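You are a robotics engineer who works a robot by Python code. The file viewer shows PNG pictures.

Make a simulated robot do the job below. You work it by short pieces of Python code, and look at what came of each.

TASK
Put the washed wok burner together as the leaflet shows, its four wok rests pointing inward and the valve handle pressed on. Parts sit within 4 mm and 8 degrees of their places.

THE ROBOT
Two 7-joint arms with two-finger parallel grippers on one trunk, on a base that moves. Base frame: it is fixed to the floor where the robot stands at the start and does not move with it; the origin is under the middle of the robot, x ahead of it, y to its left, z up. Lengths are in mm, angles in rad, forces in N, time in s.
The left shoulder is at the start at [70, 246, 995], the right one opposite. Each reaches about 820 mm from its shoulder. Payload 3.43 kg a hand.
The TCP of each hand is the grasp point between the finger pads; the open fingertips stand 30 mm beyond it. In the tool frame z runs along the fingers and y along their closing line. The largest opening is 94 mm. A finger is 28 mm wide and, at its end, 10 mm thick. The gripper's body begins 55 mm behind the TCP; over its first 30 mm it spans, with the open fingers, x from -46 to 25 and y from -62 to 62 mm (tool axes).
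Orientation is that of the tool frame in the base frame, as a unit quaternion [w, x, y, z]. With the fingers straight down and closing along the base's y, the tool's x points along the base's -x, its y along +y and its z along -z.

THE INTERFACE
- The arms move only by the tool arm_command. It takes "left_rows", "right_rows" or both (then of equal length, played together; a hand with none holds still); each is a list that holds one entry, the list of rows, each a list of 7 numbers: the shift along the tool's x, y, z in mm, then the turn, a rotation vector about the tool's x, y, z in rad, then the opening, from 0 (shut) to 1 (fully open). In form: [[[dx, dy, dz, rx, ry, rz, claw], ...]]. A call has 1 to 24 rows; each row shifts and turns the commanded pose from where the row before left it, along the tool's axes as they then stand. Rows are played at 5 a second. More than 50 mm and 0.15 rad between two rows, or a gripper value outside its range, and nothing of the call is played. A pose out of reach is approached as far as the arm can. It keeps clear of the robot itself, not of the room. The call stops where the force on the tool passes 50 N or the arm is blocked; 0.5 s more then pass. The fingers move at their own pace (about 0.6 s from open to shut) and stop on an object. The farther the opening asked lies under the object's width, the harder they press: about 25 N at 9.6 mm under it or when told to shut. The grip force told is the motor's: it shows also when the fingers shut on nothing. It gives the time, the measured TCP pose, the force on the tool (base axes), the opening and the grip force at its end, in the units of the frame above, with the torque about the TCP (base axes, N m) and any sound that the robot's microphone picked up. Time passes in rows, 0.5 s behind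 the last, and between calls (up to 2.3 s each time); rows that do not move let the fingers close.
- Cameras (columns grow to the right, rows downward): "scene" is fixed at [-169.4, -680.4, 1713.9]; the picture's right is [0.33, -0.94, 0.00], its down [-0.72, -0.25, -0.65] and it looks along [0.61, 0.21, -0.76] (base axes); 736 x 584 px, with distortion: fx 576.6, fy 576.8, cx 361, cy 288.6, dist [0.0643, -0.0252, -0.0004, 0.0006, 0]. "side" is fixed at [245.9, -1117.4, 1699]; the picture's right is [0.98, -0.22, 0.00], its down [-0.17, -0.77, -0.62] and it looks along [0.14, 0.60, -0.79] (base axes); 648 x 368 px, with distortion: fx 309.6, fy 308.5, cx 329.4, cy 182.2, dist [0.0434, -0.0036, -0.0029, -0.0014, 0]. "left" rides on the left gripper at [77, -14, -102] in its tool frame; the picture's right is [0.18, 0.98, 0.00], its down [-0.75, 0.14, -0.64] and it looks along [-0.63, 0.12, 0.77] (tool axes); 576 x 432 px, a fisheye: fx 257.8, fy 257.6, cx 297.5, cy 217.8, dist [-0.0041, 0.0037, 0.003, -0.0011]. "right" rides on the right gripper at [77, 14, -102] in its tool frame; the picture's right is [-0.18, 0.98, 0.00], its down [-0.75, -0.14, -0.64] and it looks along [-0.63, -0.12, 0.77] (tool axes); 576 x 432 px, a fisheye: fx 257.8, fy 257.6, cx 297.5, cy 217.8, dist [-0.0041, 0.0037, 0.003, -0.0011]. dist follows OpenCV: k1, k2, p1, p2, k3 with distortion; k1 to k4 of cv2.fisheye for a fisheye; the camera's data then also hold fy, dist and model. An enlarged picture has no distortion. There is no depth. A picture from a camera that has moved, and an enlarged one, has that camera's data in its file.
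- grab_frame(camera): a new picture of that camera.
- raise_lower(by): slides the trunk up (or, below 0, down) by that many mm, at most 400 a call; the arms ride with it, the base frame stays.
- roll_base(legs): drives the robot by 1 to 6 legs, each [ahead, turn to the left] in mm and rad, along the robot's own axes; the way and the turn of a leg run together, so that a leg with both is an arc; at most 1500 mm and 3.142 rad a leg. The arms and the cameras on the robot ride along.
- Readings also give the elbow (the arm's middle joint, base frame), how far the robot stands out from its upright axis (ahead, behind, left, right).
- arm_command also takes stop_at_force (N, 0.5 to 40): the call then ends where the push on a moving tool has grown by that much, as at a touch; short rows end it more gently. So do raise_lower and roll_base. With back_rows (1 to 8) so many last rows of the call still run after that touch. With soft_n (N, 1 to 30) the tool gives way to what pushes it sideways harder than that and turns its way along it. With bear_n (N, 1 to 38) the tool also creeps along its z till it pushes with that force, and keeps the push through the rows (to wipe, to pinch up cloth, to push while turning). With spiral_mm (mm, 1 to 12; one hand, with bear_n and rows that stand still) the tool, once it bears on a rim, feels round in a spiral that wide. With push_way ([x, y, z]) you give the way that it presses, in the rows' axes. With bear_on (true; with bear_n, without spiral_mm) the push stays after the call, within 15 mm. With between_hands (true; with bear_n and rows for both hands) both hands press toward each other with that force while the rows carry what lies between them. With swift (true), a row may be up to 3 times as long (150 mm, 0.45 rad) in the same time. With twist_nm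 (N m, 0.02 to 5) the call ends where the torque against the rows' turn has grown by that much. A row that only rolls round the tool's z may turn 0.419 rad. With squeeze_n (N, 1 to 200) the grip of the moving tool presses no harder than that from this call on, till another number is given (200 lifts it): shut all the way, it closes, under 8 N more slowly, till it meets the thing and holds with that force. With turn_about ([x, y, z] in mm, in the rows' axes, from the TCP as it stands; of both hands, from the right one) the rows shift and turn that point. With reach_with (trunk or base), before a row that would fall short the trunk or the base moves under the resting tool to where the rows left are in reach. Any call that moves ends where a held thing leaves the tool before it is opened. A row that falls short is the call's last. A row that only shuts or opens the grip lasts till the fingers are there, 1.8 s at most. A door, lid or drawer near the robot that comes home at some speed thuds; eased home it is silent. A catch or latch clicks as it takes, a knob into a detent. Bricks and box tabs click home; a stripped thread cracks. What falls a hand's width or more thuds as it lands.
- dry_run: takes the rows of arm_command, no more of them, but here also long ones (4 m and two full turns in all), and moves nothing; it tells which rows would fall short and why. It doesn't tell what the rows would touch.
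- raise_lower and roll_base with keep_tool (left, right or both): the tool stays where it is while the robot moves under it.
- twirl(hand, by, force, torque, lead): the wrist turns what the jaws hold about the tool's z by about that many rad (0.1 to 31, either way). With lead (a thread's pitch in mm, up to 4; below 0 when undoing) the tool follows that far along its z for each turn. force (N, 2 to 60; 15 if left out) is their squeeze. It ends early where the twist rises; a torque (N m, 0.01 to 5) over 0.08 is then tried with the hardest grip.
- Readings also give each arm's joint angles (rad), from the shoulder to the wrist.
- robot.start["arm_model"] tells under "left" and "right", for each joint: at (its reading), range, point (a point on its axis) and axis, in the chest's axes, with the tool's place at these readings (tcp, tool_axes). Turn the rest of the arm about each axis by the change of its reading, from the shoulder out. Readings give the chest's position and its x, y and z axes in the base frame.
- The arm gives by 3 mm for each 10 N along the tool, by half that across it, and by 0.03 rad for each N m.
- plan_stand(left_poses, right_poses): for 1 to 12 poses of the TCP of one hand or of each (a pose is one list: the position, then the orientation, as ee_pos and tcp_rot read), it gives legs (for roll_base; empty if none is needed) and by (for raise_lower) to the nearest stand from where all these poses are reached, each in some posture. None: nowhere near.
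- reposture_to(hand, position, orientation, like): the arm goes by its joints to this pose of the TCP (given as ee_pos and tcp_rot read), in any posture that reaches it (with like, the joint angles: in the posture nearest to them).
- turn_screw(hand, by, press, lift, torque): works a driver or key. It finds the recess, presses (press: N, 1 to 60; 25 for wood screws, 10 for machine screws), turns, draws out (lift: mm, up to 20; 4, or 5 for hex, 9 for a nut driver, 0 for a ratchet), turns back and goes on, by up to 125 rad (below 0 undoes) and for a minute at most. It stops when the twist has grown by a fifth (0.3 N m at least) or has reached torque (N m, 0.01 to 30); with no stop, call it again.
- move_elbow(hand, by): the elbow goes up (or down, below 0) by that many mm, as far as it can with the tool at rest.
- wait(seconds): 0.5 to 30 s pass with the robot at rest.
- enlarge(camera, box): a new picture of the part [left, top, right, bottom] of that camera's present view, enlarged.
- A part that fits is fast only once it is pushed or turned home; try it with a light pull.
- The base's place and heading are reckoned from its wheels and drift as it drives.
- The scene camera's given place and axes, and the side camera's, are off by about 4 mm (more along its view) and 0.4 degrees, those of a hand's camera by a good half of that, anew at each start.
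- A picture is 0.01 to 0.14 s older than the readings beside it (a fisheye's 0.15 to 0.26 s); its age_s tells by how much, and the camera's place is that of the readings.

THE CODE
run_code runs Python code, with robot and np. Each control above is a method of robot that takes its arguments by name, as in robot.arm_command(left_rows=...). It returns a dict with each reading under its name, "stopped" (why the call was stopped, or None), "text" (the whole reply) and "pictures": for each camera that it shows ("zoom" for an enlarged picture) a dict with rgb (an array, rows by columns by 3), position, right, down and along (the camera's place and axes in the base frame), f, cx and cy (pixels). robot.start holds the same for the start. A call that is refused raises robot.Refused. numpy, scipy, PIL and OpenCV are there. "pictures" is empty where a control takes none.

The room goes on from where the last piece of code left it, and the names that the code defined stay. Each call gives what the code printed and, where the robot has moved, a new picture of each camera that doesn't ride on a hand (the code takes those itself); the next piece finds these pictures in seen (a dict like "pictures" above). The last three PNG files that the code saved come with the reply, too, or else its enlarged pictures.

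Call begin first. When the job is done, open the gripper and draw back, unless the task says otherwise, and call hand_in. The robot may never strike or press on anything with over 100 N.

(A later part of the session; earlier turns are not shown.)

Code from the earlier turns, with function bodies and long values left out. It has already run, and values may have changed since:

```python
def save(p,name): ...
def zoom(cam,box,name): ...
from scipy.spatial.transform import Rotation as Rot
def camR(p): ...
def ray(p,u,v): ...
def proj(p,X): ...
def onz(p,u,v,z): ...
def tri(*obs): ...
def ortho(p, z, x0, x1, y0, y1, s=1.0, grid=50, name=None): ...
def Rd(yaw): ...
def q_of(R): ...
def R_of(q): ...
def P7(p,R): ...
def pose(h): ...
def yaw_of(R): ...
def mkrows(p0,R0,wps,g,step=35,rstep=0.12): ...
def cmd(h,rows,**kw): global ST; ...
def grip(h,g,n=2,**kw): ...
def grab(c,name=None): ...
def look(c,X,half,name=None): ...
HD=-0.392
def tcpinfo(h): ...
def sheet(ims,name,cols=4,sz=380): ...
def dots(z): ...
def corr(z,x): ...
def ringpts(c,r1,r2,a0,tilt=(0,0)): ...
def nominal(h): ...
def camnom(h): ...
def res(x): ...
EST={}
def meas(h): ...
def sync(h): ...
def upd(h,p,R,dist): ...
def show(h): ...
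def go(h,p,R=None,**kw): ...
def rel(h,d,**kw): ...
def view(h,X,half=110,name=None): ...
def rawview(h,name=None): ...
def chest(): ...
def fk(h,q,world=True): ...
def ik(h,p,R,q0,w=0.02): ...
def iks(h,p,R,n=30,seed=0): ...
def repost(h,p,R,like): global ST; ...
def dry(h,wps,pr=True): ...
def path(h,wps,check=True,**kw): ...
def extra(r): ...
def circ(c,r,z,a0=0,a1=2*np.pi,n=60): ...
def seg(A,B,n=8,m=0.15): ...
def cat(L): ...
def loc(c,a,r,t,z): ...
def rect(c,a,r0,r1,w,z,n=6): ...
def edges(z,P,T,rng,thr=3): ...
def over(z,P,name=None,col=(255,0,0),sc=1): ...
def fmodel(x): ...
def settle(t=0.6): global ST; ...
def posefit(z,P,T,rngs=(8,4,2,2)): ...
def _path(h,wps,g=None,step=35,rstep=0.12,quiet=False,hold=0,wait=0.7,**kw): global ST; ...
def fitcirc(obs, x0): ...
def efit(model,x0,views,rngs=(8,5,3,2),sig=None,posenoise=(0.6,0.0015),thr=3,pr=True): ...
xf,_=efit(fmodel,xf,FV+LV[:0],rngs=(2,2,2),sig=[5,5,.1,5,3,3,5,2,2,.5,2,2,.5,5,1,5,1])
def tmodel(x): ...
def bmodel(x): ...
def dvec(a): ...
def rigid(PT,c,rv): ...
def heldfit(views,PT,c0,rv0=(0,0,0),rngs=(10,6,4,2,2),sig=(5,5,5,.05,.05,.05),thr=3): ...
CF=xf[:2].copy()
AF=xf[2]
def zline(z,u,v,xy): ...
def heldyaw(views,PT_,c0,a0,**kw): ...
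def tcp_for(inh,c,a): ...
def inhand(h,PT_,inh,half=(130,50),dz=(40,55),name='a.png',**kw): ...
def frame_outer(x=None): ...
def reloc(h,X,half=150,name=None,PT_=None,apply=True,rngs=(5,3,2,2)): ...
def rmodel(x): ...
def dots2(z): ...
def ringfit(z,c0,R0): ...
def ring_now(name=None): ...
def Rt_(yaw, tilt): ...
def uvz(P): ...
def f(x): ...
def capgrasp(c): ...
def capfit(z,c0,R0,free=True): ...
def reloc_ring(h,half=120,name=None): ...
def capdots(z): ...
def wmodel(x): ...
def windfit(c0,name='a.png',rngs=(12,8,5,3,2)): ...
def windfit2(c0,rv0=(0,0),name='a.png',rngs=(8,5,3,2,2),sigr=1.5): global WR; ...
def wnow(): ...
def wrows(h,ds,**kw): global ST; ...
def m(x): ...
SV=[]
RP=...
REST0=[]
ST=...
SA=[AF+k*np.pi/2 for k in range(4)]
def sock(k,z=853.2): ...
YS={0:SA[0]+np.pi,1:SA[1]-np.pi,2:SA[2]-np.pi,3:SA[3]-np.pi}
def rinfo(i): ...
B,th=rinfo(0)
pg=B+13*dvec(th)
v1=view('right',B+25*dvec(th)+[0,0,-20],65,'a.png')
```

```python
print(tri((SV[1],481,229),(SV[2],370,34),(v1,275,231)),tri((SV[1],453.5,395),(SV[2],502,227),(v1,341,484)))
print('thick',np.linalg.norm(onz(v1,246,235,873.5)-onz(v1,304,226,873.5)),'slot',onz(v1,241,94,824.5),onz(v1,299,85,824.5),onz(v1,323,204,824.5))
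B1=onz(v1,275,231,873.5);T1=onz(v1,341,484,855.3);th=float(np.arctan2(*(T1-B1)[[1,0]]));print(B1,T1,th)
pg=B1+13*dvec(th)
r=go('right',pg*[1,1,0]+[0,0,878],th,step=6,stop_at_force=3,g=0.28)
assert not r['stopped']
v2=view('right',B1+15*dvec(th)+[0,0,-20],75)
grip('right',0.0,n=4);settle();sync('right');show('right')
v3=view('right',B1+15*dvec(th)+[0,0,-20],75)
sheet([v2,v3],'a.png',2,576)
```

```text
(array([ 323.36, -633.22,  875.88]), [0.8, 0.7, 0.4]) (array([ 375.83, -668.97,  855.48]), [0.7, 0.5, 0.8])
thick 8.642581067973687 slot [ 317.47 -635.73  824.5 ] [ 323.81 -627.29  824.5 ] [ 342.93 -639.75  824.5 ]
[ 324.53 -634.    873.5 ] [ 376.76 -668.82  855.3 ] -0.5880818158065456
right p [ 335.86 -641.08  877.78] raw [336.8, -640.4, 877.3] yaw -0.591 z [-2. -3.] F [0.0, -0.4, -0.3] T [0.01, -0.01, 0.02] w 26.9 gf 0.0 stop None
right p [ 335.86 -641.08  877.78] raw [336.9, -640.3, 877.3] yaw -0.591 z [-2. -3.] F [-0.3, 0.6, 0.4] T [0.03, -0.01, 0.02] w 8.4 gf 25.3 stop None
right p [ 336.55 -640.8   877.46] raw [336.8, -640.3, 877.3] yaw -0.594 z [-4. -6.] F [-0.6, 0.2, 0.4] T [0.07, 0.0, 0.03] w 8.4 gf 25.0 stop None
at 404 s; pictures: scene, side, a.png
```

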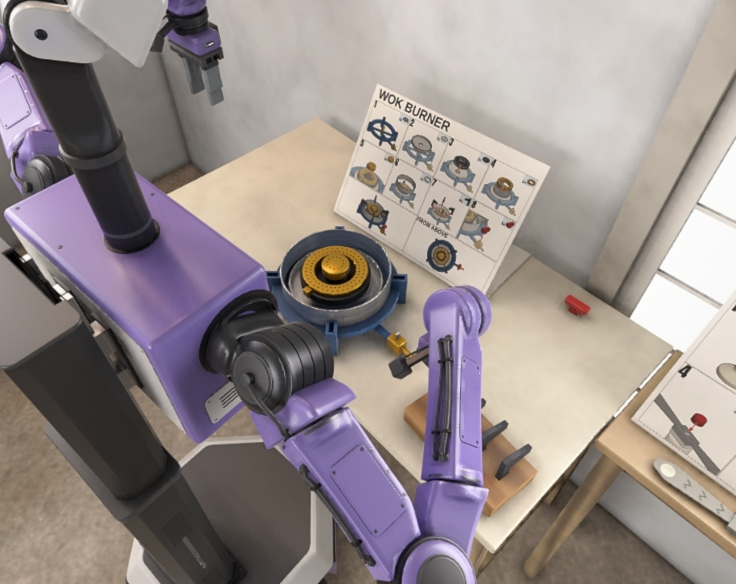

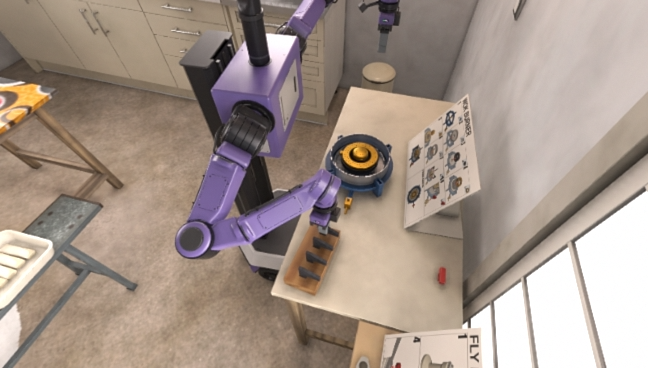

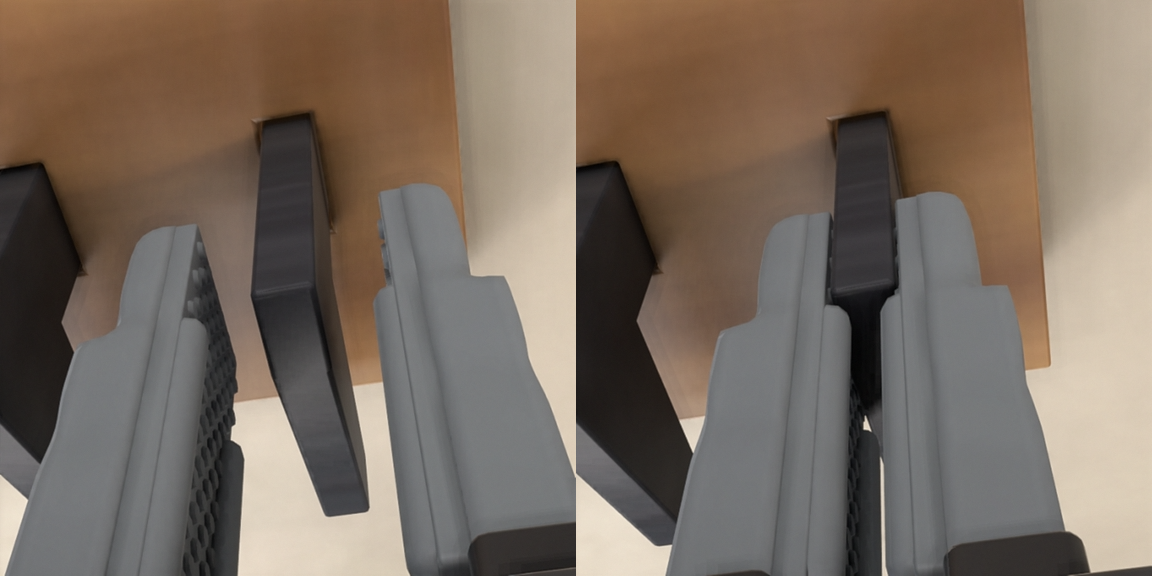

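```python
r=wrows('right',[[0,0,2.5]]*20,stop_at_force=6)
assert not r['stopped']
e=EST['right']
v4=view('right',e['p']+[0,0,-45],75,'a.png')
path('right',[(e['p']+[15,0,60],None),([455,-560,1010],-0.45)],step=25)
go('left',[560,-330,1020],Rt_(-1.9,0.55),g=1.0)
e=EST['right']
vl=view('left',e['p']+[0,0,-40]+15*dvec(-0.45),55,'b.png')
```

```text
right p [ 336.95 -641.76  927.54] raw [337.4, -641.9, 928.1] yaw -0.592 z [-2. -2.] F [-0.2, 0.0, -2.1] T [0.04, 0.01, 0.02] w 8.4 gf 24.9 stop None
right p [ 453.89 -559.49 1010.72] raw [454.4, -558.0, 1011.1] yaw -0.448 z [ 1. -1.] F [-0.3, 0.0, -2.9] T [-0.02, -0.03, 0.02] w 8.4 gf 25.0 stop None
left p [ 559.9  -329.84 1018.48] raw [560.3, -331.1, 1018.5] yaw -1.894 z [-168. -495.] F [-0.7, 0.6, 0.1] T [-0.04, 0.0, 0.0] w 94.0 gf 0.1 stop None
at 417 s; pictures: scene, side, a.png, b.png
```

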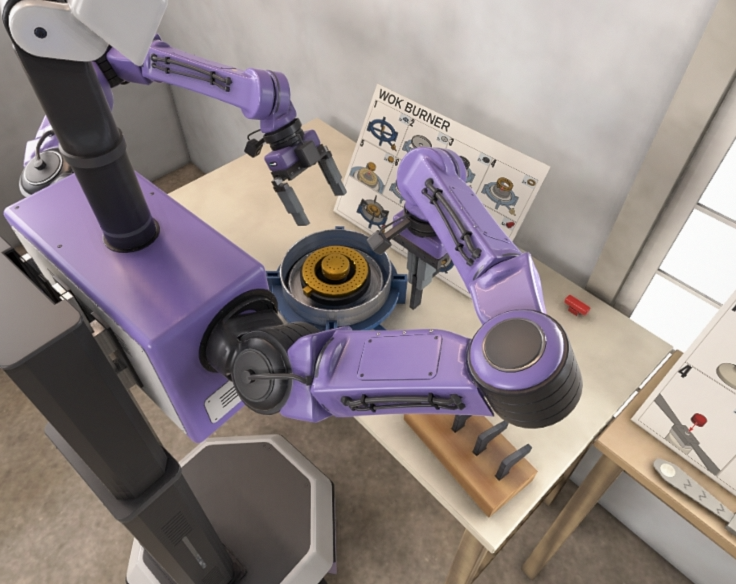

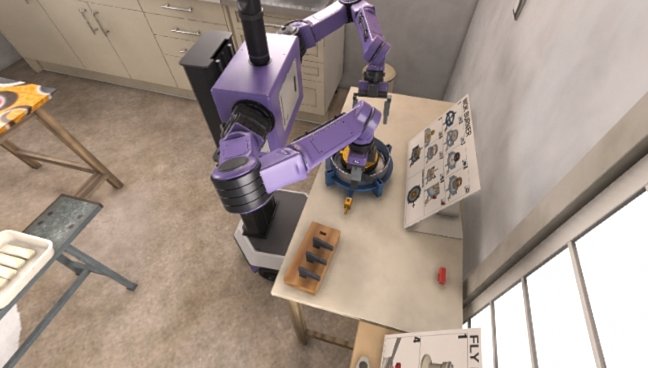

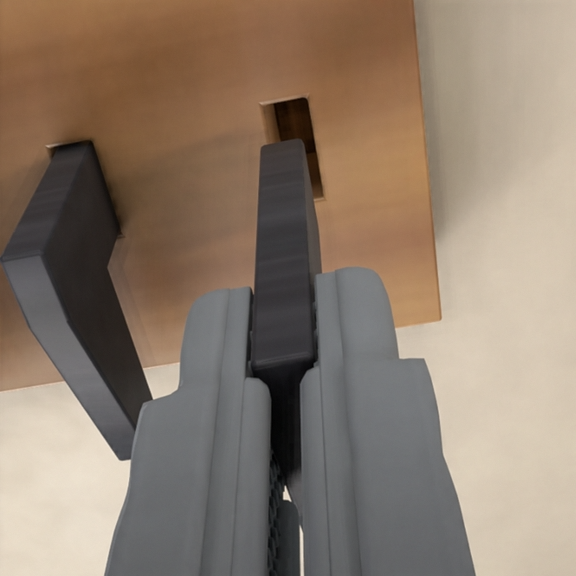

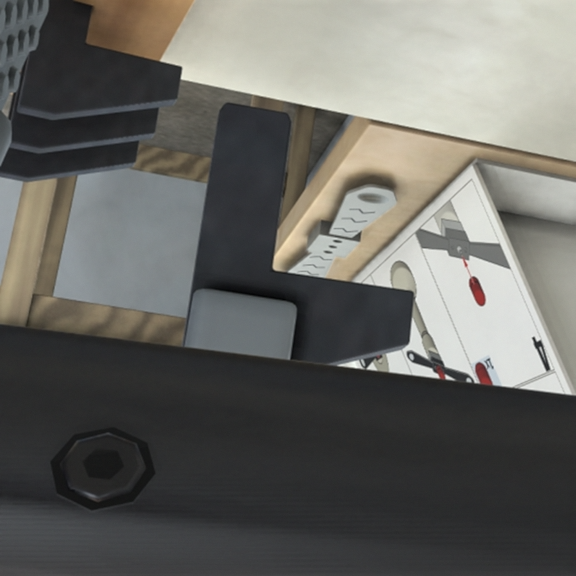

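```python
def intool(z,u,v,h,axis,val,e=None):
    e=e or EST[h];o,d=ray(z,u,v);o=e['R'].T@(o-e['p']);d=e['R'].T@d;return o+d*(val-o[axis])/d[axis]
for n,(u,v) in dict(backlow=(218,110),backhigh=(194,288),botback=(226,103),botfront=(284,112),frontlow=(290,120),inner=(273,270),tipbot=(413,291),tiptop=(407,343)).items():
    print(n,intool(vl,u,v,'right',1,4.2))
for n,(u,v) in dict(fb=(192,295),ff=(297,305),ft=(245,294)).items(): print(n,intool(vl,u,v,'right',1,12))
e4=dict(p=v4['tcp'],R=v4['R'])
for n,(u,v) in dict(botL=(261,147),botR=(303,140),topL=(252,365),topR=(315,358)).items():
    print(n,[intool(v4,u,v,'right',0,x,e4) for x in (12,13,14)])
```

```text
backlow [17.88  4.2  84.22]
backhigh [15.92  4.2  29.  ]
botback [15.9   4.2  86.94]
botfront [-1.72  4.2  87.71]
frontlow [-3.89  4.2  85.51]
inner [-5.66  4.2  38.12]
tipbot [-48.15   4.2   38.88]
tiptop [-48.14   4.2   22.86]
fb [16.48 12.   25.08]
ff [-13.13  12.    27.07]
ft [ 1.95 12.   27.81]
botL [array([12.  , -5.25, 96.21]), array([13.  , -4.98, 93.19]), array([14.  , -4.71, 90.17])]
botR [array([12.  ,  4.  , 95.66]), array([13.  ,  4.13, 92.64]), array([14.  ,  4.26, 89.63])]
topL [array([12.  , -4.58,  6.97]), array([13.  , -4.32,  5.3 ]), array([14.  , -4.06,  3.64])]
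topR [array([12.  ,  4.41,  6.17]), array([13.  ,  4.53,  4.52]), array([14.  ,  4.65,  2.87])]
at 417 s; pictures: none, as the robot has not moved
```

```python
go('left',[680,-60,1060],HD)
RL=85.2
def restpose(xb_,yb,zb,tilt,roll=0.):
    # leg bottom centre in tool; rest X = tool -x, Z = tool -z
    R=Rot.from_rotvec([roll,tilt,0]).as_matrix()@np.diag([-1.,1,-1]);return (np.array([xb_,yb,zb]),R)
inS=restpose(5.4,-0.2,89.8,0.036);print(inS[1][:,2])
RESTM=cat([seg([-10.9,-4.15,4],[-10.9,-4.15,56],14,0.02),seg([-10.9,4.15,4],[-10.9,4.15,56],14,0.02),seg([-9.2,-4.15,0],[-9.2,4.15,0],8,0.2),seg([-10.9,-4.15,RL],[-10.9,4.15,RL],8,0.2)])
def restworld(inh,h='right'):
    e=EST[h];return e['p']+e['R']@inh[0],e['R']@inh[1]
k=0
p,R=tcp_for(inS,sock(k,880),YS[k])
path('right',[([500,-500,1010],0.9),([560,-420,1010],2.2),(p*[1,1,0]+[0,0,1010],R)],step=25,rstep=0.13)
p,R=tcp_for(inS,sock(k,865),YS[k])
go('right',p,R,step=10,stop_at_force=4)
print(ST['right_joint angles'])
c,Rr_=restworld(inS)
z=view('right',c+[0,0,10],55);z2=view('right',c+[0,0,0],150)
FO=frame_outer()
sheet([over(zz,np.r_[FO[0],RESTM[0]@Rr_.T+c]) for zz in (z,z2)],'a.png',2,576)
```

```text
left p [ 681.91  -59.58 1059.33] raw [682.8, -60.0, 1058.7] yaw -0.393 z [ 2. -1.] F [-0.1, 0.1, -0.5] T [-0.02, 0.01, 0.0] w 94.0 gf 0.0 stop None
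[-0.04  0.   -1.  ]
right p [ 641.34 -337.83 1009.48] raw [640.9, -336.3, 1009.1] yaw -2.834 z [-33.  -7.] F [0.1, 0.1, -2.1] T [-0.01, -0.03, 0.03] w 8.4 gf 24.9 stop None
right p [ 641.47 -338.96  955.1 ] raw [641.1, -338.3, 955.2] yaw -2.834 z [-36. -11.] F [-0.1, 0.2, -2.1] T [-0.03, -0.02, 0.0] w 8.4 gf 24.6 stop None
[1.543, 0.126, 1.709, 1.429, -0.85, -2.149, -1.796]
at 433 s; pictures: scene, side, a.png
```

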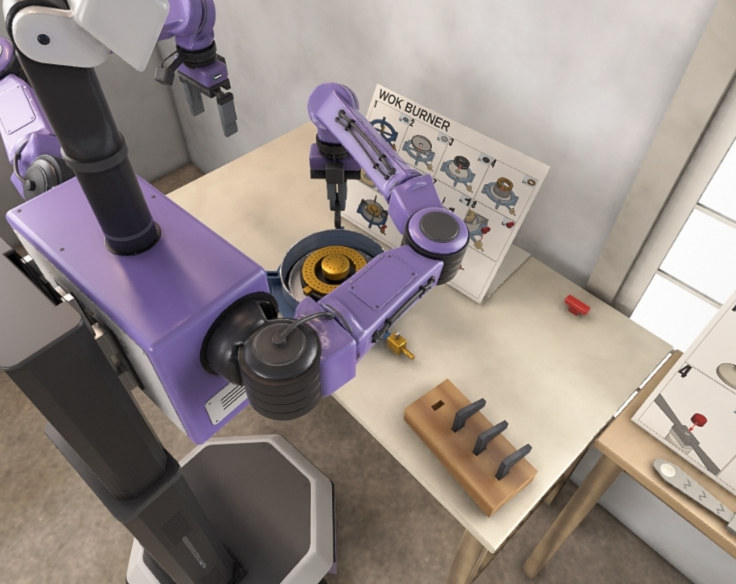

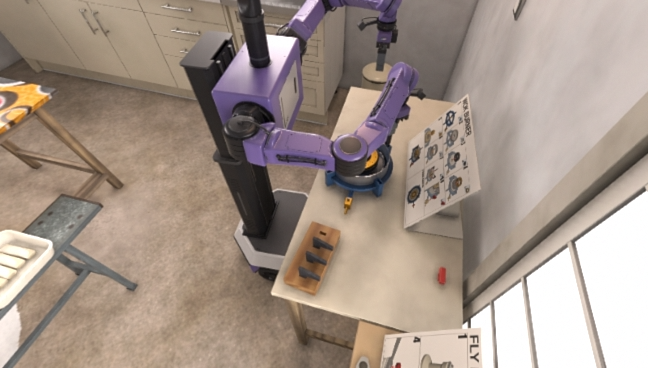

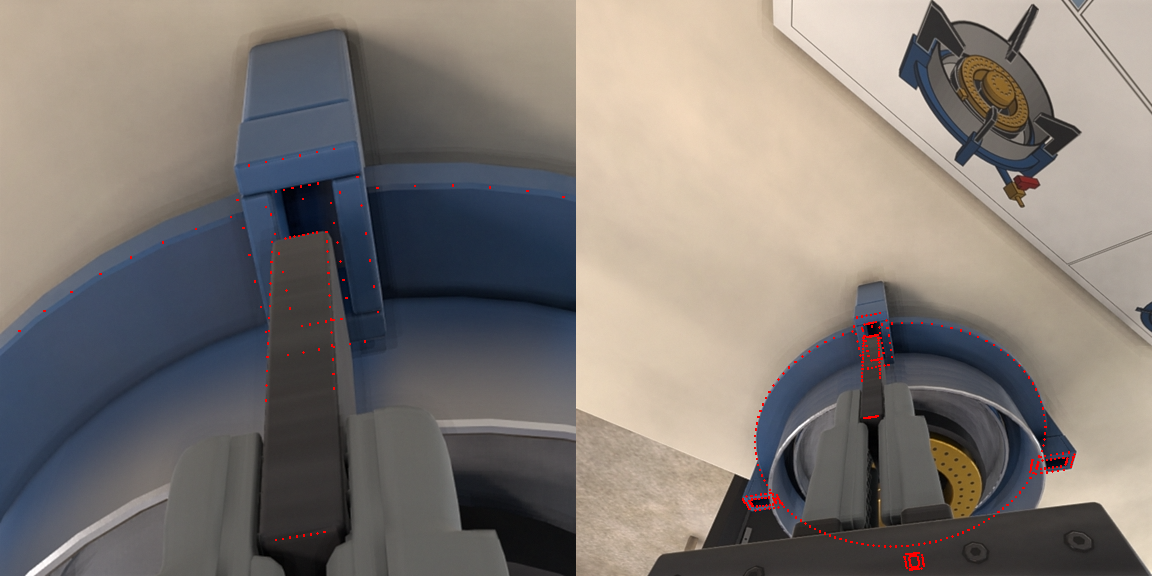

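```python
def sockedges(k):
    a=SA[k];zt=xf[6];L=lambda r,t:loc(CF,a,r,t,zt)
    return cat([seg(L(xf[11],-4.9),L(xf[11],4.9),10,0.1),seg(L(xf[11],-4.9),L(xf[11]-7,-4.9),8,0.1),seg(L(xf[11],4.9),L(xf[11]-14,4.9),12,0.05),seg(L(xf[11],-4.9),L(xf[11]-14,-4.9),12,0.05),
      seg(L(xf[8],-9.75),L(xf[8],9.75),8,0.1)])
def restfit(z,inh,pr=True):
    e=dict(p=z['tcp'],R=z['R'])
    def m(x):
        c,R=restpose(*x);R=e['R']@R;c=e['p']+e['R']@c;return RESTM[0]@R.T+c,RESTM[1]@R.T
    rv=Rot.from_matrix(inh[1]@np.diag([-1.,1,-1])).as_rotvec()
    x,_=efit(m,np.r_[inh[0],rv[1],rv[0]],[z],rngs=(12,8,4,2),sig=(3,1,0.1,0.04,0.01),posenoise=(0.01,0.00002),thr=1.5,pr=False)
    if pr: print('  rest in hand',x[:3],x[3:]*1000)
    return restpose(*x)
def align(k,name=None,fitrest=True):
    global inS
    c,Rr_=restworld(inS);z=view('right',c+[0,0,22],55)
    if fitrest: inS=restfit(z,inS)
    c,Rr_=restworld(inS)
    SE=sockedges(k)
    x,_=efit(lambda x:(SE[0]+np.r_[x,0],SE[1]),[0.,0.],[z],rngs=(9,6,3,2),sig=(2,2),posenoise=(0.01,0.00002),pr=False)
    d=sock(k)[:2]+x-c[:2];a=SA[k]
    print('  socket seen at',x,'leg z %.1f'%c[2],'move needed',d,'radial %.2f tang %.2f'%(d@dvec(a)[:2],d@dvec(a+np.pi/2)[:2]),'tilt',Rr_[:2,2]*1000)
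    if name: over(z,np.r_[SE[0]+np.r_[x,0],RESTM[0]@Rr_.T+c],name,sc=1.3)
    return d,c
d,c=align(0)
wrows('right',[np.r_[d/3,(857-c[2])/3]]*3)
d,c=align(0,'a.png')
```

```text
rest in hand [ 5.5  -0.07 89.79] [34.09  4.62]
  socket seen at [ 0.58 -0.5 ] leg z 865.2 move needed [ 1.35 -0.02] radial 1.28 tang -0.43 tilt [ 4.65 -3.36]
right p [ 642.74 -338.64  948.39] raw [643.6, -337.8, 948.0] yaw -2.834 z [-36. -13.] F [0.0, 0.3, -2.8] T [-0.02, 0.01, -0.03] w 8.4 gf 25.2 stop None
  rest in hand [ 5.5  -0.12 89.78] [30.43  6.6 ]
  socket seen at [-0.43  0.26] leg z 858.5 move needed [-0.86  0.53] radial -0.66 tang 0.76 tilt [ 9.26 -2.47]
at 435 s; pictures: scene, side, a.png
```

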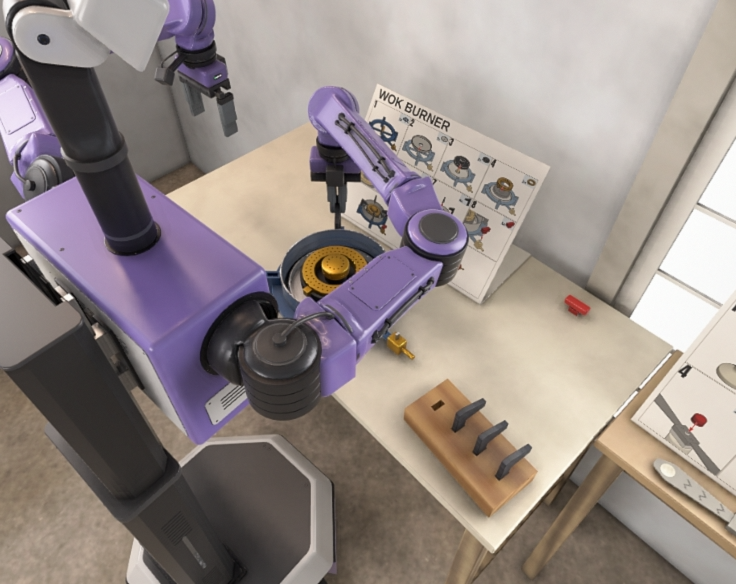

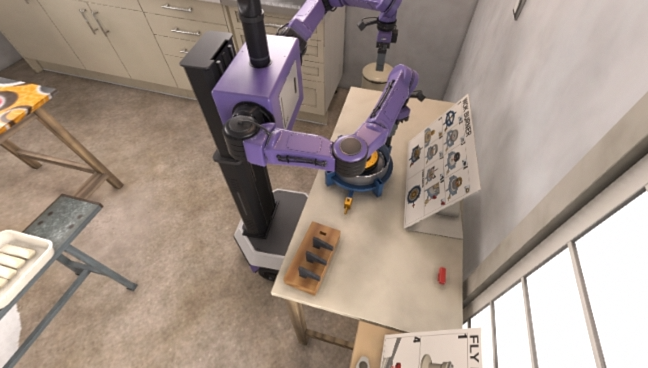

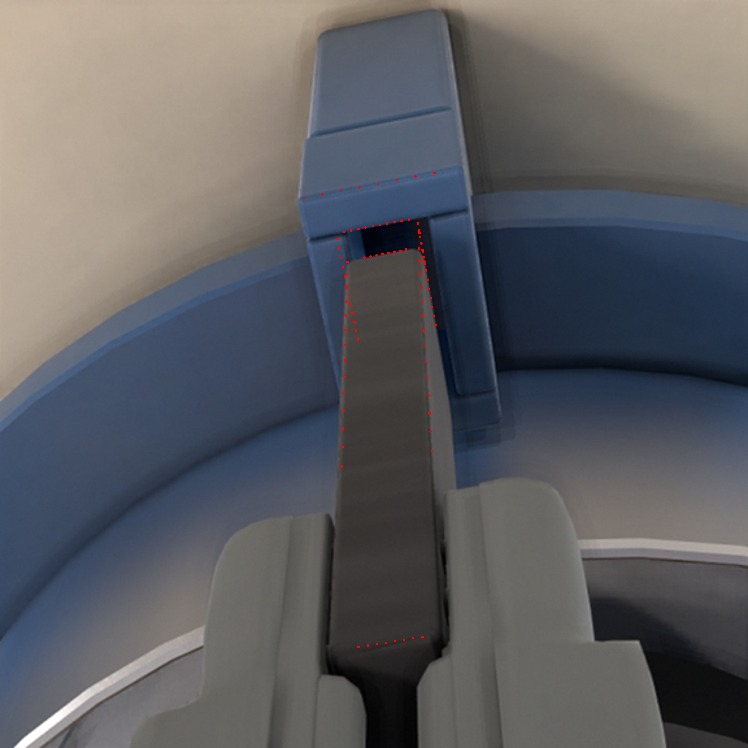

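```python
def sockedges(k):
    a=SA[k];zt=xf[6];L=lambda r,t:loc(CF,a,r,t,zt)
    return cat([seg(L(xf[11],-4.9),L(xf[11],4.9),10,0.1),seg(L(xf[8],-9.75),L(xf[8],9.75),8,0.1),
      seg(L(xf[8],9.75),L(xf[8]-18,9.75),14,0.05),seg(L(xf[8],-9.75),L(xf[8]-28,-9.75),14,0.05),seg(L(xf[11],-4.9),L(xf[11]-3,-4.9),4,0.2)])
d,c=align(0,'a.png')
```

```text
rest in hand [ 5.49 -0.13 89.77] [30.2   7.01]
  socket seen at [-0.09 -0.83] leg z 858.5 move needed [-0.51 -0.58] radial -0.67 tang -0.40 tilt [ 9.6  -2.78]
at 435 s; pictures: a.png
```

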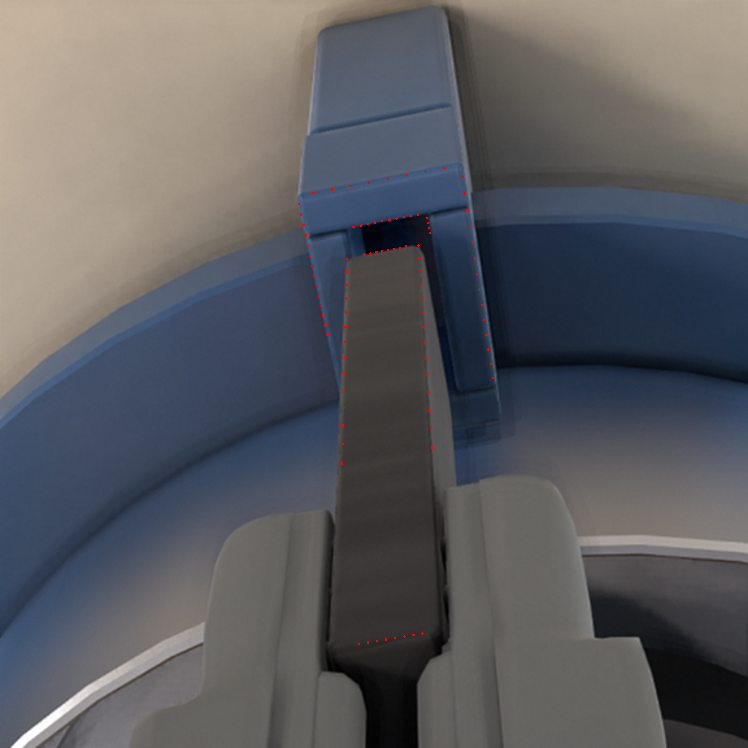

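```python
wrows('right',[np.r_[d/2,-1.2]]*2)
d,c=align(0)
r=wrows('right',[np.r_[d*0.4,-0.5]]*2+[[0,0,-1.0]]*8,stop_at_force=4)
c,_=restworld(inS);print('leg z',c[2])
if not r['stopped']:
    r=wrows('right',[[0,0,-1.3]]*18,stop_at_force=7)
    c,_=restworld(inS);print('leg z',c[2])
z=view('right',sock(0,870),70,'a.png')
```

```text
right p [ 642.02 -339.21  945.46] raw [642.1, -338.1, 945.5] yaw -2.835 z [-37. -12.] F [0.1, 0.7, -2.0] T [-0.04, -0.02, 0.02] w 8.4 gf 25.2 stop None
  rest in hand [ 5.54 -0.16 89.75] [34.2   6.73]
  socket seen at [0.06 0.12] leg z 855.6 move needed [0.43 0.77] radial 0.64 tang 0.60 tilt [ 6.93 -5.12]
right p [ 642.21 -338.75  935.87] raw [642.3, -338.7, 936.1] yaw -2.835 z [-36. -12.] F [0.3, 0.7, -1.8] T [-0.01, -0.01, 0.01] w 8.4 gf 25.4 stop None
leg z 845.9687348424727
  >> stopped in row 17 (right hand): the force on the tool changed by as much as was asked; the commanded pose now lies on the row's line, as far along as the tool got
right p [ 641.65 -338.82  919.76] raw [642.0, -338.9, 919.7] yaw -2.835 z [-35. -15.] F [0.7, -0.4, -2.4] T [0.0, -0.05, 0.0] w 8.4 gf 25.1 stop STOP
leg z 829.8595351821156
at 444 s; pictures: scene, side, a.png
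```

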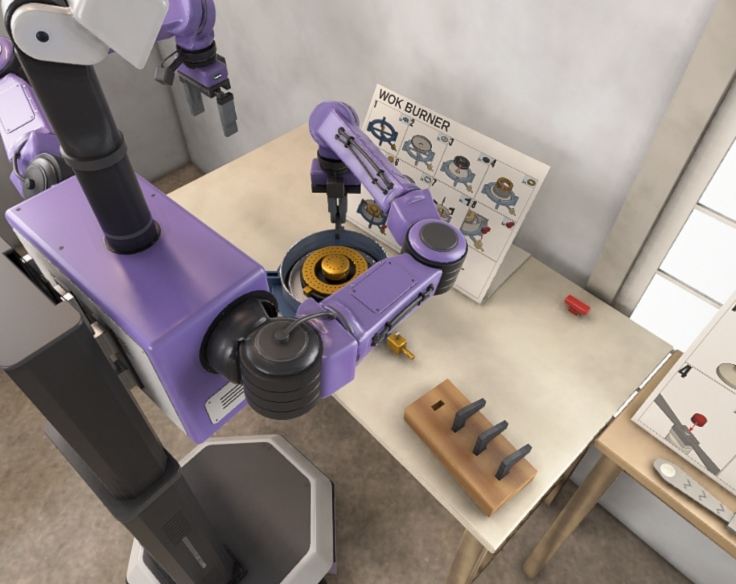

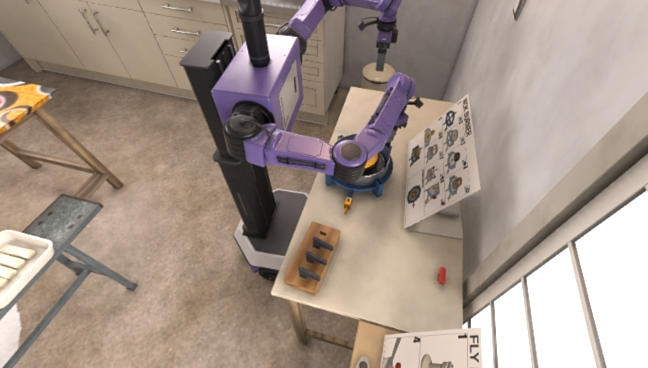

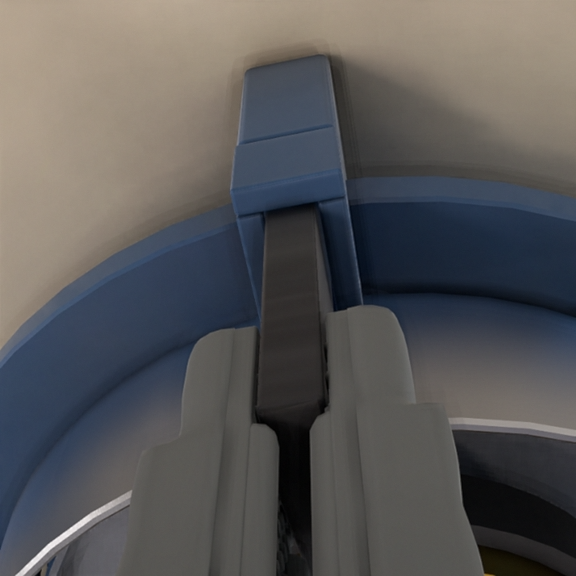

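```python
def release_rest():
    wrows('right',[[0,0,-0.5]])
    grip('right',0.26,n=3);settle();sync('right')
    rel('right',[0,0,45],step=10)
def back_to_rack(i):
    e=EST['right'];y0=yaw_of(e['R']);y0=y0+2*np.pi if y0<-2.2 else y0
    B,th=rinfo(i);pg=B+12.5*dvec(th)
    path('right',[(e['p']*[1,1,0]+[0,0,1000],None),([520,-480,1000],float(y0+(th-y0)*0.4)),([420,-620,990],float(y0+(th-y0)*0.8)),(pg*[1,1,0]+[0,0,960],th)],g=0.32,step=35,rstep=0.14)
    go('right',pg*[1,1,0]+[0,0,918],th,step=12)
    print(ST['right_joint angles'])
    z=view('right',B+25*dvec(th)+[0,0,-20],65)
    T=REST0[i][1]
    P=np.array([B*[1,1,0]+[0,0,873.5],T*[1,1,0]+[0,0,855.3]]);print(proj(z,P))
    over(z,P,'a.png');return z
release_rest()
z=view('right',sock(0,880),90,'b.png')
v1=back_to_rack(1)
```

```text
right p [ 641.65 -338.77  919.76] raw [642.0, -338.9, 919.7] yaw -2.835 z [-35. -15.] F [0.0, 0.5, -1.7] T [-0.02, -0.02, 0.01] w 8.4 gf 24.3 stop None
right p [ 641.65 -338.77  919.76] raw [642.4, -337.5, 919.1] yaw -2.835 z [-35. -15.] F [0.9, 0.3, -0.5] T [0.0, 0.0, 0.01] w 24.8 gf 0.1 stop None
right p [ 642.32 -338.95  964.87] raw [643.8, -339.4, 964.8] yaw -2.835 z [-35. -14.] F [0.9, 0.6, 0.1] T [-0.01, 0.0, 0.05] w 24.8 gf 0.1 stop None
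  [resync right [-1.51 -3.35  1.91] [ 2.21  3.35 -4.36] ]
right p [ 304.88 -684.82  961.91] raw [304.5, -684.3, 962.2] yaw -0.583 z [-4.  0.] F [-0.3, -0.2, -0.5] T [0.01, -0.02, 0.04] w 29.8 gf 0.0 stop None
right p [ 307.66 -680.62  917.33] raw [308.2, -679.6, 916.3] yaw -0.590 z [3. 1.] F [0.2, 0.5, 0.4] T [0.03, 0.0, 0.01] w 29.8 gf 0.0 stop None
[2.262, 2.047, 0.981, 2.459, -0.883, -2.302, 1.522]
[[281.42 226.85]
 [343.84 486.55]]
at 459 s; pictures: scene, side, b.png, a.png
```

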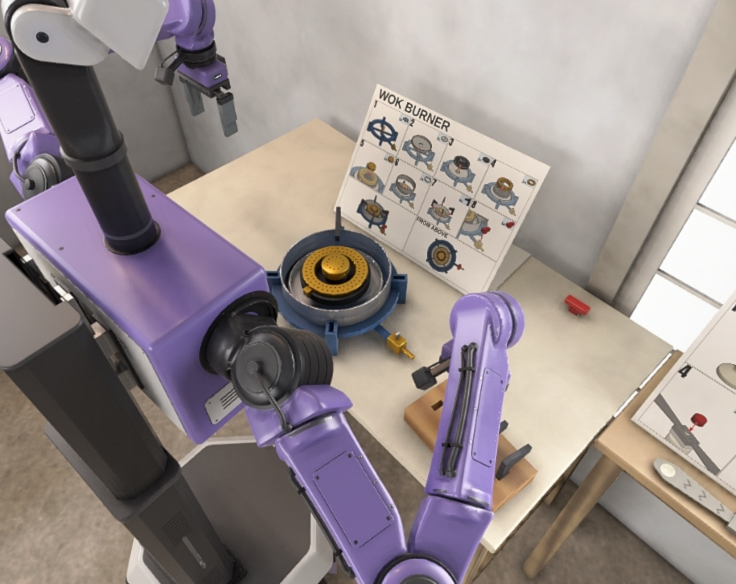

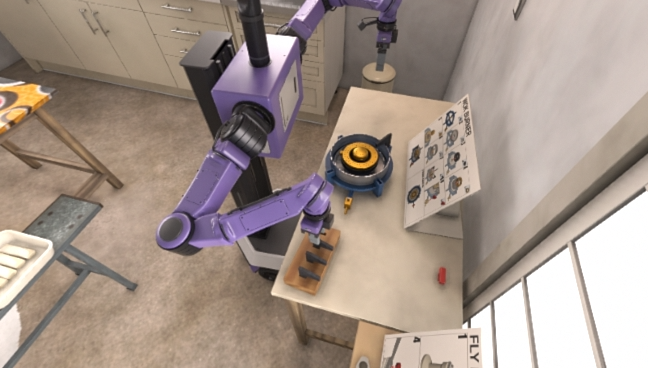

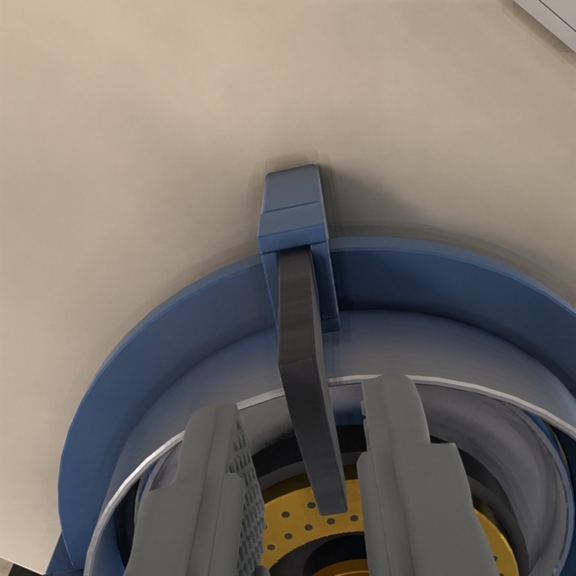

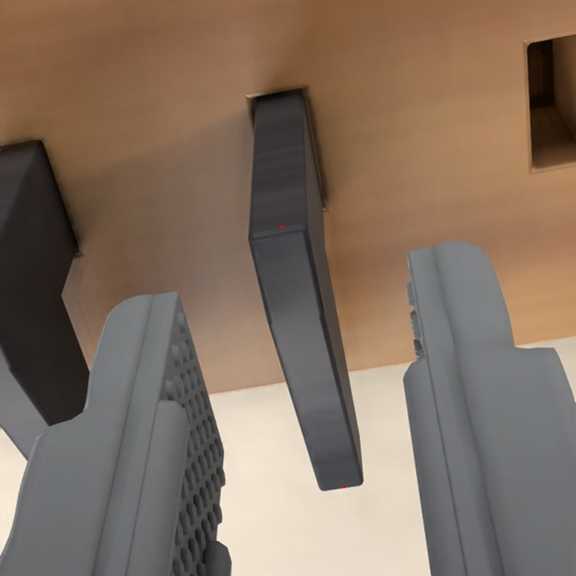

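```python
def pick_rest(v1,b,t):
    global inS
    B1=onz(v1,*b,873.5);T1=onz(v1,*t,855.3);th=float(np.arctan2(*(T1-B1)[[1,0]]));print(B1,T1,th)
    pg=B1+12.5*dvec(th)
    r=go('right',pg*[1,1,0]+[0,0,878],th,step=6,stop_at_force=3,g=0.28)
    assert not r['stopped']
    grip('right',0.0,n=4);settle();sync('right');show('right');zg=EST['right']['p'][2]
    r=wrows('right',[[0,0,2.5]]*20,stop_at_force=6)
    assert not r['stopped']
    inS=restpose(5.5,-0.1,89.8+(zg-877.7)*0.6,0.033,0.005)
    c,_=restworld(inS);z=view('right',c+[0,0,22],55);inS=restfit(z,inS);c,Rr_=restworld(inS)
    over(z,RESTM[0]@Rr_.T+c,'b.png')
def carry_rest(k,via):
    p,R=tcp_for(inS,sock(k,880),YS[k]);e=EST['right']
    path('right',[(e['p']+[15,0,50],None)]+via+[(p*[1,1,0]+[0,0,1025],R)],step=30,rstep=0.13)
    p,R=tcp_for(inS,sock(k,864),YS[k])
    r=go('right',p,R,step=10,stop_at_force=4);assert not r['stopped']
    print(ST['right_joint angles'])
    d,c=align(k)
    wrows('right',[np.r_[d/3,(857-c[2])/3]]*3)
    return align(k,'a.png')
pick_rest(v1,(279,234),(341,488))
d,c=carry_rest(1,[([440,-560,1025],-0.7),([470,-400,1025],-1.0)])
```

```text
[ 296.53 -675.57  873.5 ] [ 348.65 -710.36  855.3 ] -0.5885110404621846
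right p [ 307.23 -682.58  877.7 ] raw [308.1, -682.3, 877.3] yaw -0.590 z [2. 1.] F [-0.8, 1.1, 0.3] T [-0.04, 0.0, 0.0] w 26.5 gf 0.1 stop None
right p [ 307.23 -682.58  877.7 ] raw [308.5, -682.1, 877.5] yaw -0.590 z [2. 1.] F [-0.4, -1.0, 2.9] T [-0.02, 0.01, 0.0] w 8.7 gf 25.1 stop None
right p [ 307.94 -682.26  877.95] raw [308.5, -682.1, 877.5] yaw -0.592 z [ 0. -2.] F [0.2, 0.0, 3.7] T [-0.01, 0.0, 0.01] w 8.7 gf 25.0 stop None
right p [ 306.96 -681.91  927.43] raw [306.9, -681.9, 927.8] yaw -0.592 z [-0. -1.] F [0.2, 0.8, -2.0] T [0.0, 0.01, 0.0] w 8.7 gf 25.3 stop None
  rest in hand [ 5.18 -0.21 89.93] [32.54 -0.87]
right p [ 484.92 -257.8  1024.26] raw [484.6, -257.7, 1023.9] yaw -1.259 z [  9. -33.] F [-0.4, 0.4, -1.2] T [0.0, 0.0, -0.02] w 8.8 gf 25.0 stop None
right p [ 487.25 -257.25  953.86] raw [489.1, -256.1, 953.5] yaw -1.263 z [  9. -33.] F [-0.2, 0.0, -1.2] T [0.01, 0.01, 0.03] w 8.8 gf 24.7 stop None
[2.499, -0.072, 1.091, 1.974, -0.428, -1.093, 2.663]
  rest in hand [ 5.16 -0.33 89.92] [35.97  8.73]
  socket seen at [-0.45 -0.01] leg z 863.8 move needed [-0.88 -0.38] radial -0.10 tang 0.95 tilt [10.66  1.53]
right p [ 487.04 -257.82  947.52] raw [487.0, -257.5, 947.7] yaw -1.264 z [ 10. -36.] F [-0.6, 0.3, -1.8] T [0.04, 0.01, 0.0] w 8.8 gf 25.2 stop None
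  rest in hand [ 5.14 -0.31 89.9 ] [36.11  8.81]
  socket seen at [ 0.16 -0.51] leg z 857.5 move needed [-0.17 -0.07] radial -0.02 tang 0.19 tilt [9.75 3.87]
at 480 s; pictures: scene, side, b.png, a.png
```

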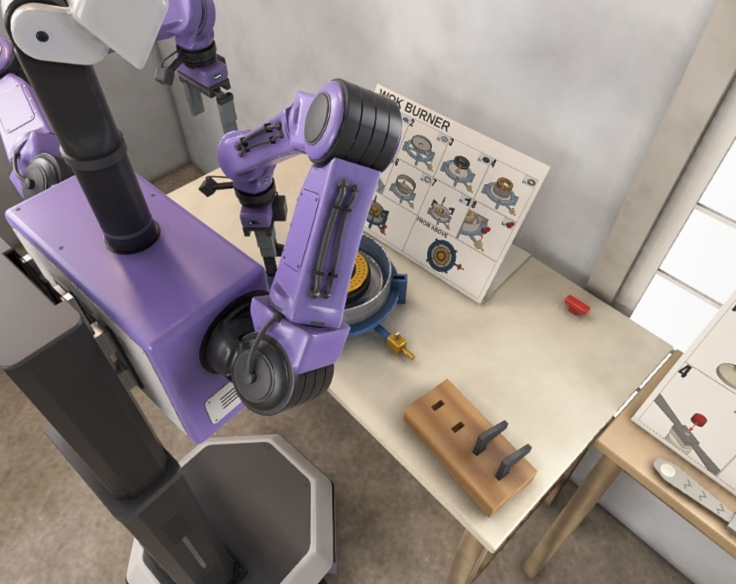

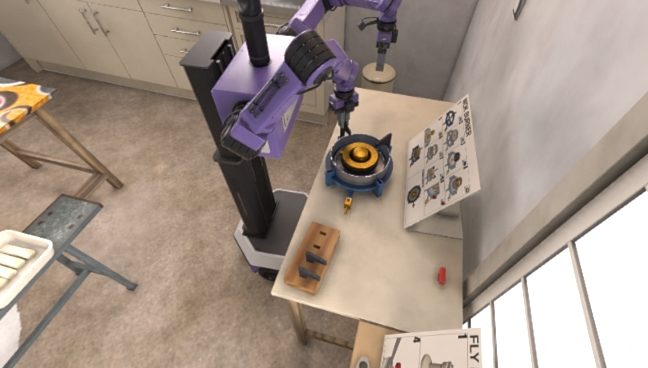

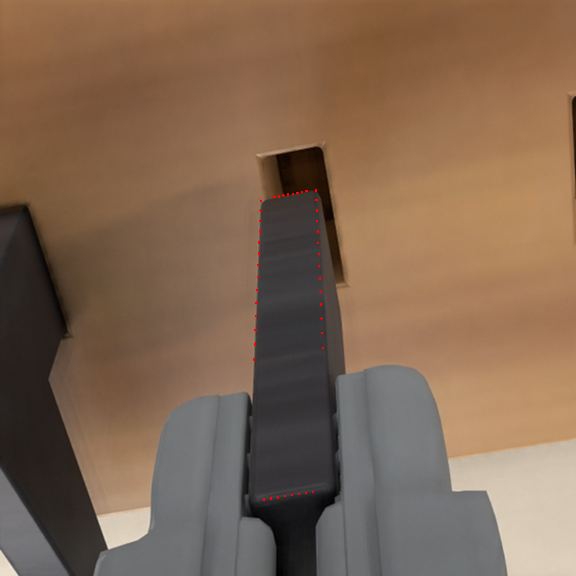

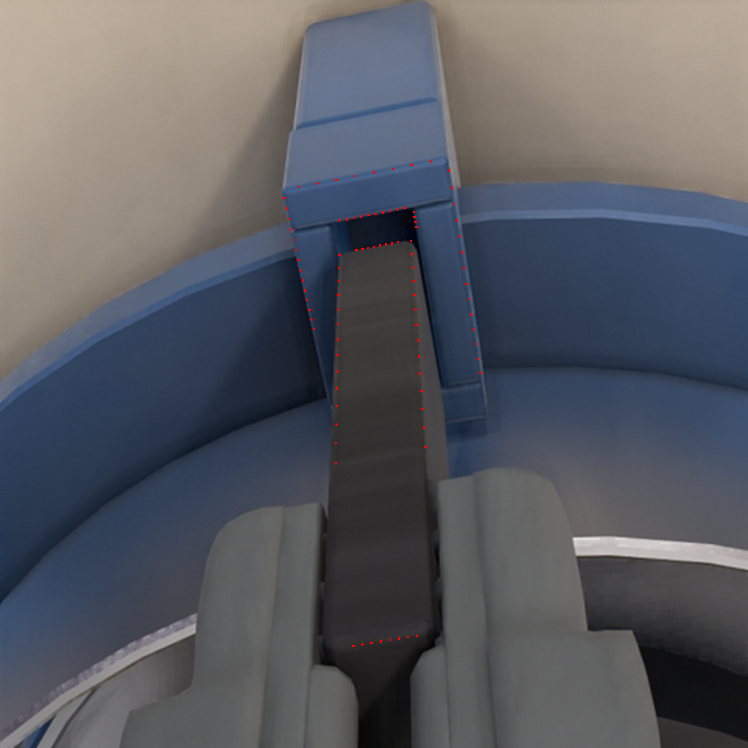

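```python
def insert_rest(k,d):
    r=wrows('right',[np.r_[d*0.35,-1.0]]*2+[[0,0,-1.0]]*9,stop_at_force=4)
    c,_=restworld(inS);print('leg z',c[2])
    if not r['stopped']:
        r=wrows('right',[[0,0,-1.3]]*18,stop_at_force=7)
        c,_=restworld(inS);print('leg z',c[2])
    z=view('right',sock(k,870),70,'c.png')
    return c[2]
zz=insert_rest(1,d)
if zz<832:
    release_rest()
    z=view('right',sock(1,880),90,'b.png')
    v1=back_to_rack(2)
```

```text
right p [ 487.55 -257.94  936.49] raw [487.5, -256.2, 937.1] yaw -1.263 z [  7. -33.] F [-0.1, 0.5, -0.7] T [0.02, 0.03, 0.0] w 8.8 gf 25.6 stop None
leg z 846.4620418736172
  >> stopped in row 17 (right hand): the force on the tool changed by as much as was asked; the commanded pose now lies on the row's line, as far along as the tool got
right p [ 487.5  -257.69  920.36] raw [487.4, -257.4, 920.2] yaw -1.264 z [  7. -31.] F [-1.3, -0.3, -0.3] T [0.05, 0.05, 0.0] w 8.8 gf 24.6 stop STOP
leg z 830.3348409335043
right p [ 487.5  -257.64  920.36] raw [487.4, -257.4, 920.2] yaw -1.264 z [  8. -31.] F [0.0, 0.2, -1.0] T [0.03, 0.03, 0.01] w 8.8 gf 25.3 stop None
right p [ 487.5  -257.64  920.36] raw [487.6, -257.3, 920.1] yaw -1.264 z [  8. -31.] F [0.6, 0.7, -0.4] T [0.0, 0.03, 0.0] w 24.5 gf 0.1 stop None
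right p [ 487.6 -258.2  964.9] raw [488.1, -258.5, 964.5] yaw -1.264 z [  7. -32.] F [0.8, 0.0, -0.4] T [-0.03, -0.02, -0.01] w 24.5 gf 0.0 stop None
right p [ 277.74 -723.2   959.78] raw [277.6, -722.7, 960.0] yaw -0.581 z [ 3. -1.] F [0.5, -0.3, -0.2] T [-0.03, -0.02, 0.03] w 29.8 gf 0.0 stop None
right p [ 279.52 -722.69  917.72] raw [281.1, -722.1, 918.2] yaw -0.580 z [ 2. -2.] F [0.3, -0.6, -0.3] T [-0.01, 0.01, -0.03] w 29.8 gf 0.0 stop None
[2.306, 2.182, 1.021, 2.382, -0.841, -2.457, 1.414]
[[272.28 222.24]
 [333.8  484.42]]
at 501 s; pictures: scene, side, c.png, b.png, a.png
```

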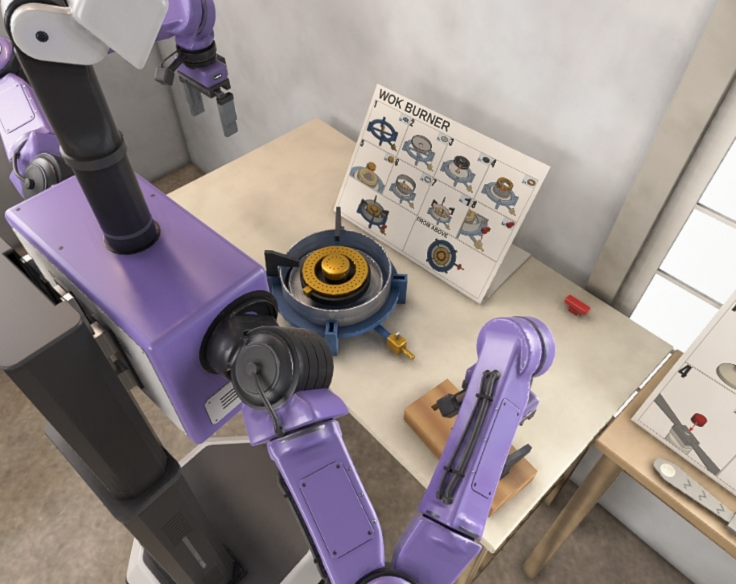

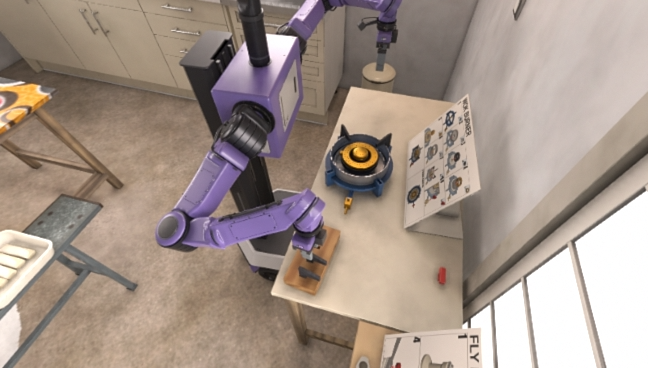

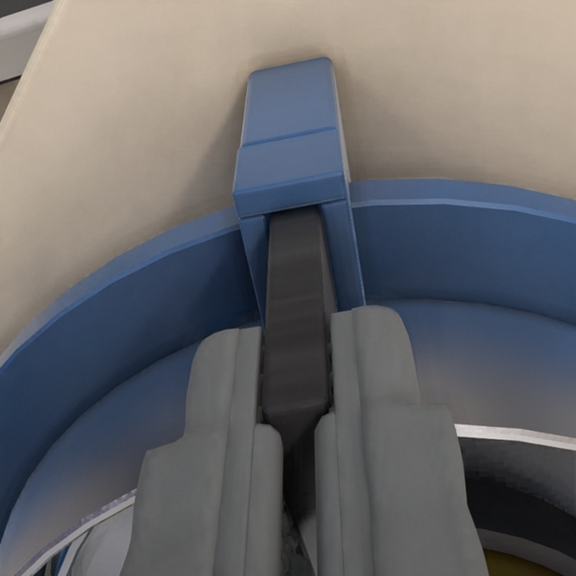

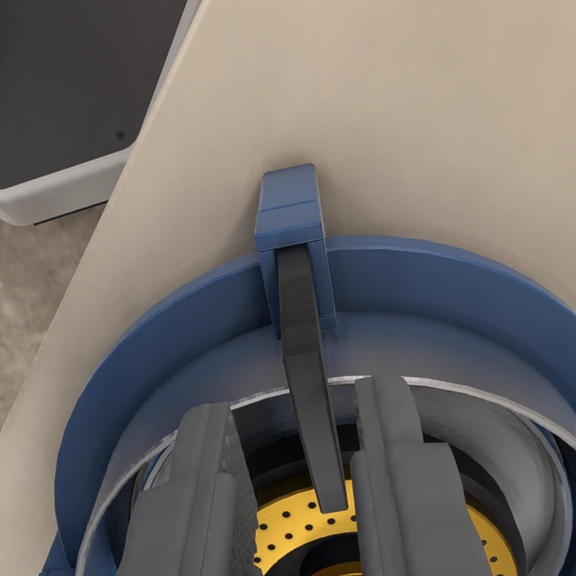

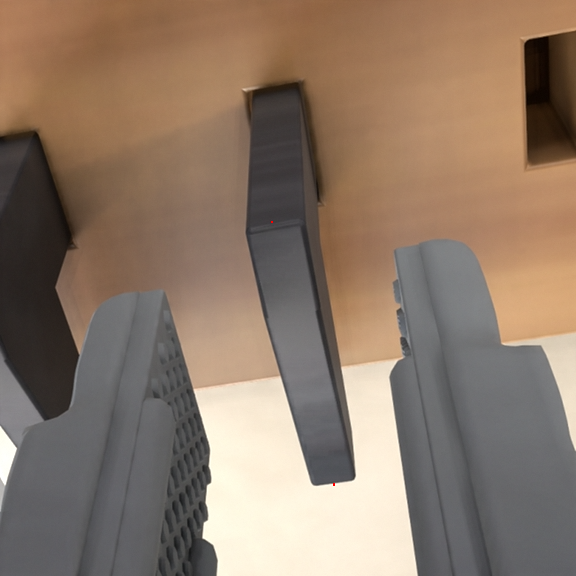

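```python
pick_rest(v1,(275,228),(333,482))
d,c=carry_rest(3,[([400,-650,1020],0.0),([490,-560,1025],0.9)])
```

```text
[ 269.1  -716.58  873.5 ] [ 321.22 -750.97  855.3 ] -0.5832562397527167
right p [ 279.55 -723.91  877.67] raw [280.0, -723.8, 877.4] yaw -0.582 z [-0.  2.] F [0.7, 0.5, 0.2] T [-0.03, 0.01, 0.0] w 26.7 gf 0.0 stop None
right p [ 279.55 -723.91  877.67] raw [280.4, -724.3, 877.7] yaw -0.582 z [-0.  2.] F [-0.5, -0.1, 3.3] T [-0.01, 0.04, -0.02] w 8.6 gf 25.0 stop None
right p [ 279.12 -723.58  878.44] raw [280.4, -724.3, 877.7] yaw -0.581 z [-0.  5.] F [-0.4, -0.5, 3.4] T [0.01, 0.06, -0.03] w 8.6 gf 25.0 stop None
right p [ 279.06 -724.11  927.32] raw [279.8, -723.7, 927.4] yaw -0.581 z [-1.  5.] F [-0.6, -0.1, -2.0] T [0.0, 0.01, 0.01] w 8.6 gf 24.8 stop None
  rest in hand [ 4.92  0.12 90.24] [28.47  1.59]
right p [ 562.13 -492.95 1024.76] raw [562.7, -492.5, 1024.0] yaw 1.882 z [-13.  24.] F [0.1, -0.7, -1.2] T [-0.02, 0.01, -0.01] w 8.6 gf 25.0 stop None
right p [ 561.53 -493.93  954.03] raw [561.7, -492.8, 953.8] yaw 1.881 z [-12.  24.] F [-0.2, 0.8, -1.7] T [-0.03, -0.01, 0.03] w 8.6 gf 24.8 stop None
[1.765, 0.731, 1.452, 1.901, -0.819, -1.854, -0.531]
  rest in hand [ 4.96  0.15 90.22] [28.76  0.24]
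  socket seen at [0.28 0.34] leg z 863.7 move needed [0.73 0.53] radial -0.29 tang 0.86 tilt [2.96 2.82]
right p [ 561.8  -494.14  945.62] raw [561.8, -493.9, 944.9] yaw 1.882 z [-14.  23.] F [0.1, -1.1, -1.7] T [-0.02, -0.01, 0.02] w 8.6 gf 25.2 stop None
  rest in hand [ 4.97  0.19 90.22] [28.57 -0.99]
  socket seen at [-0.57  0.3 ] leg z 855.3 move needed [-0.15  0.84] radial -0.85 tang 0.12 tilt [6.55 4.43]
at 522 s; pictures: scene, side, b.png, a.png
```

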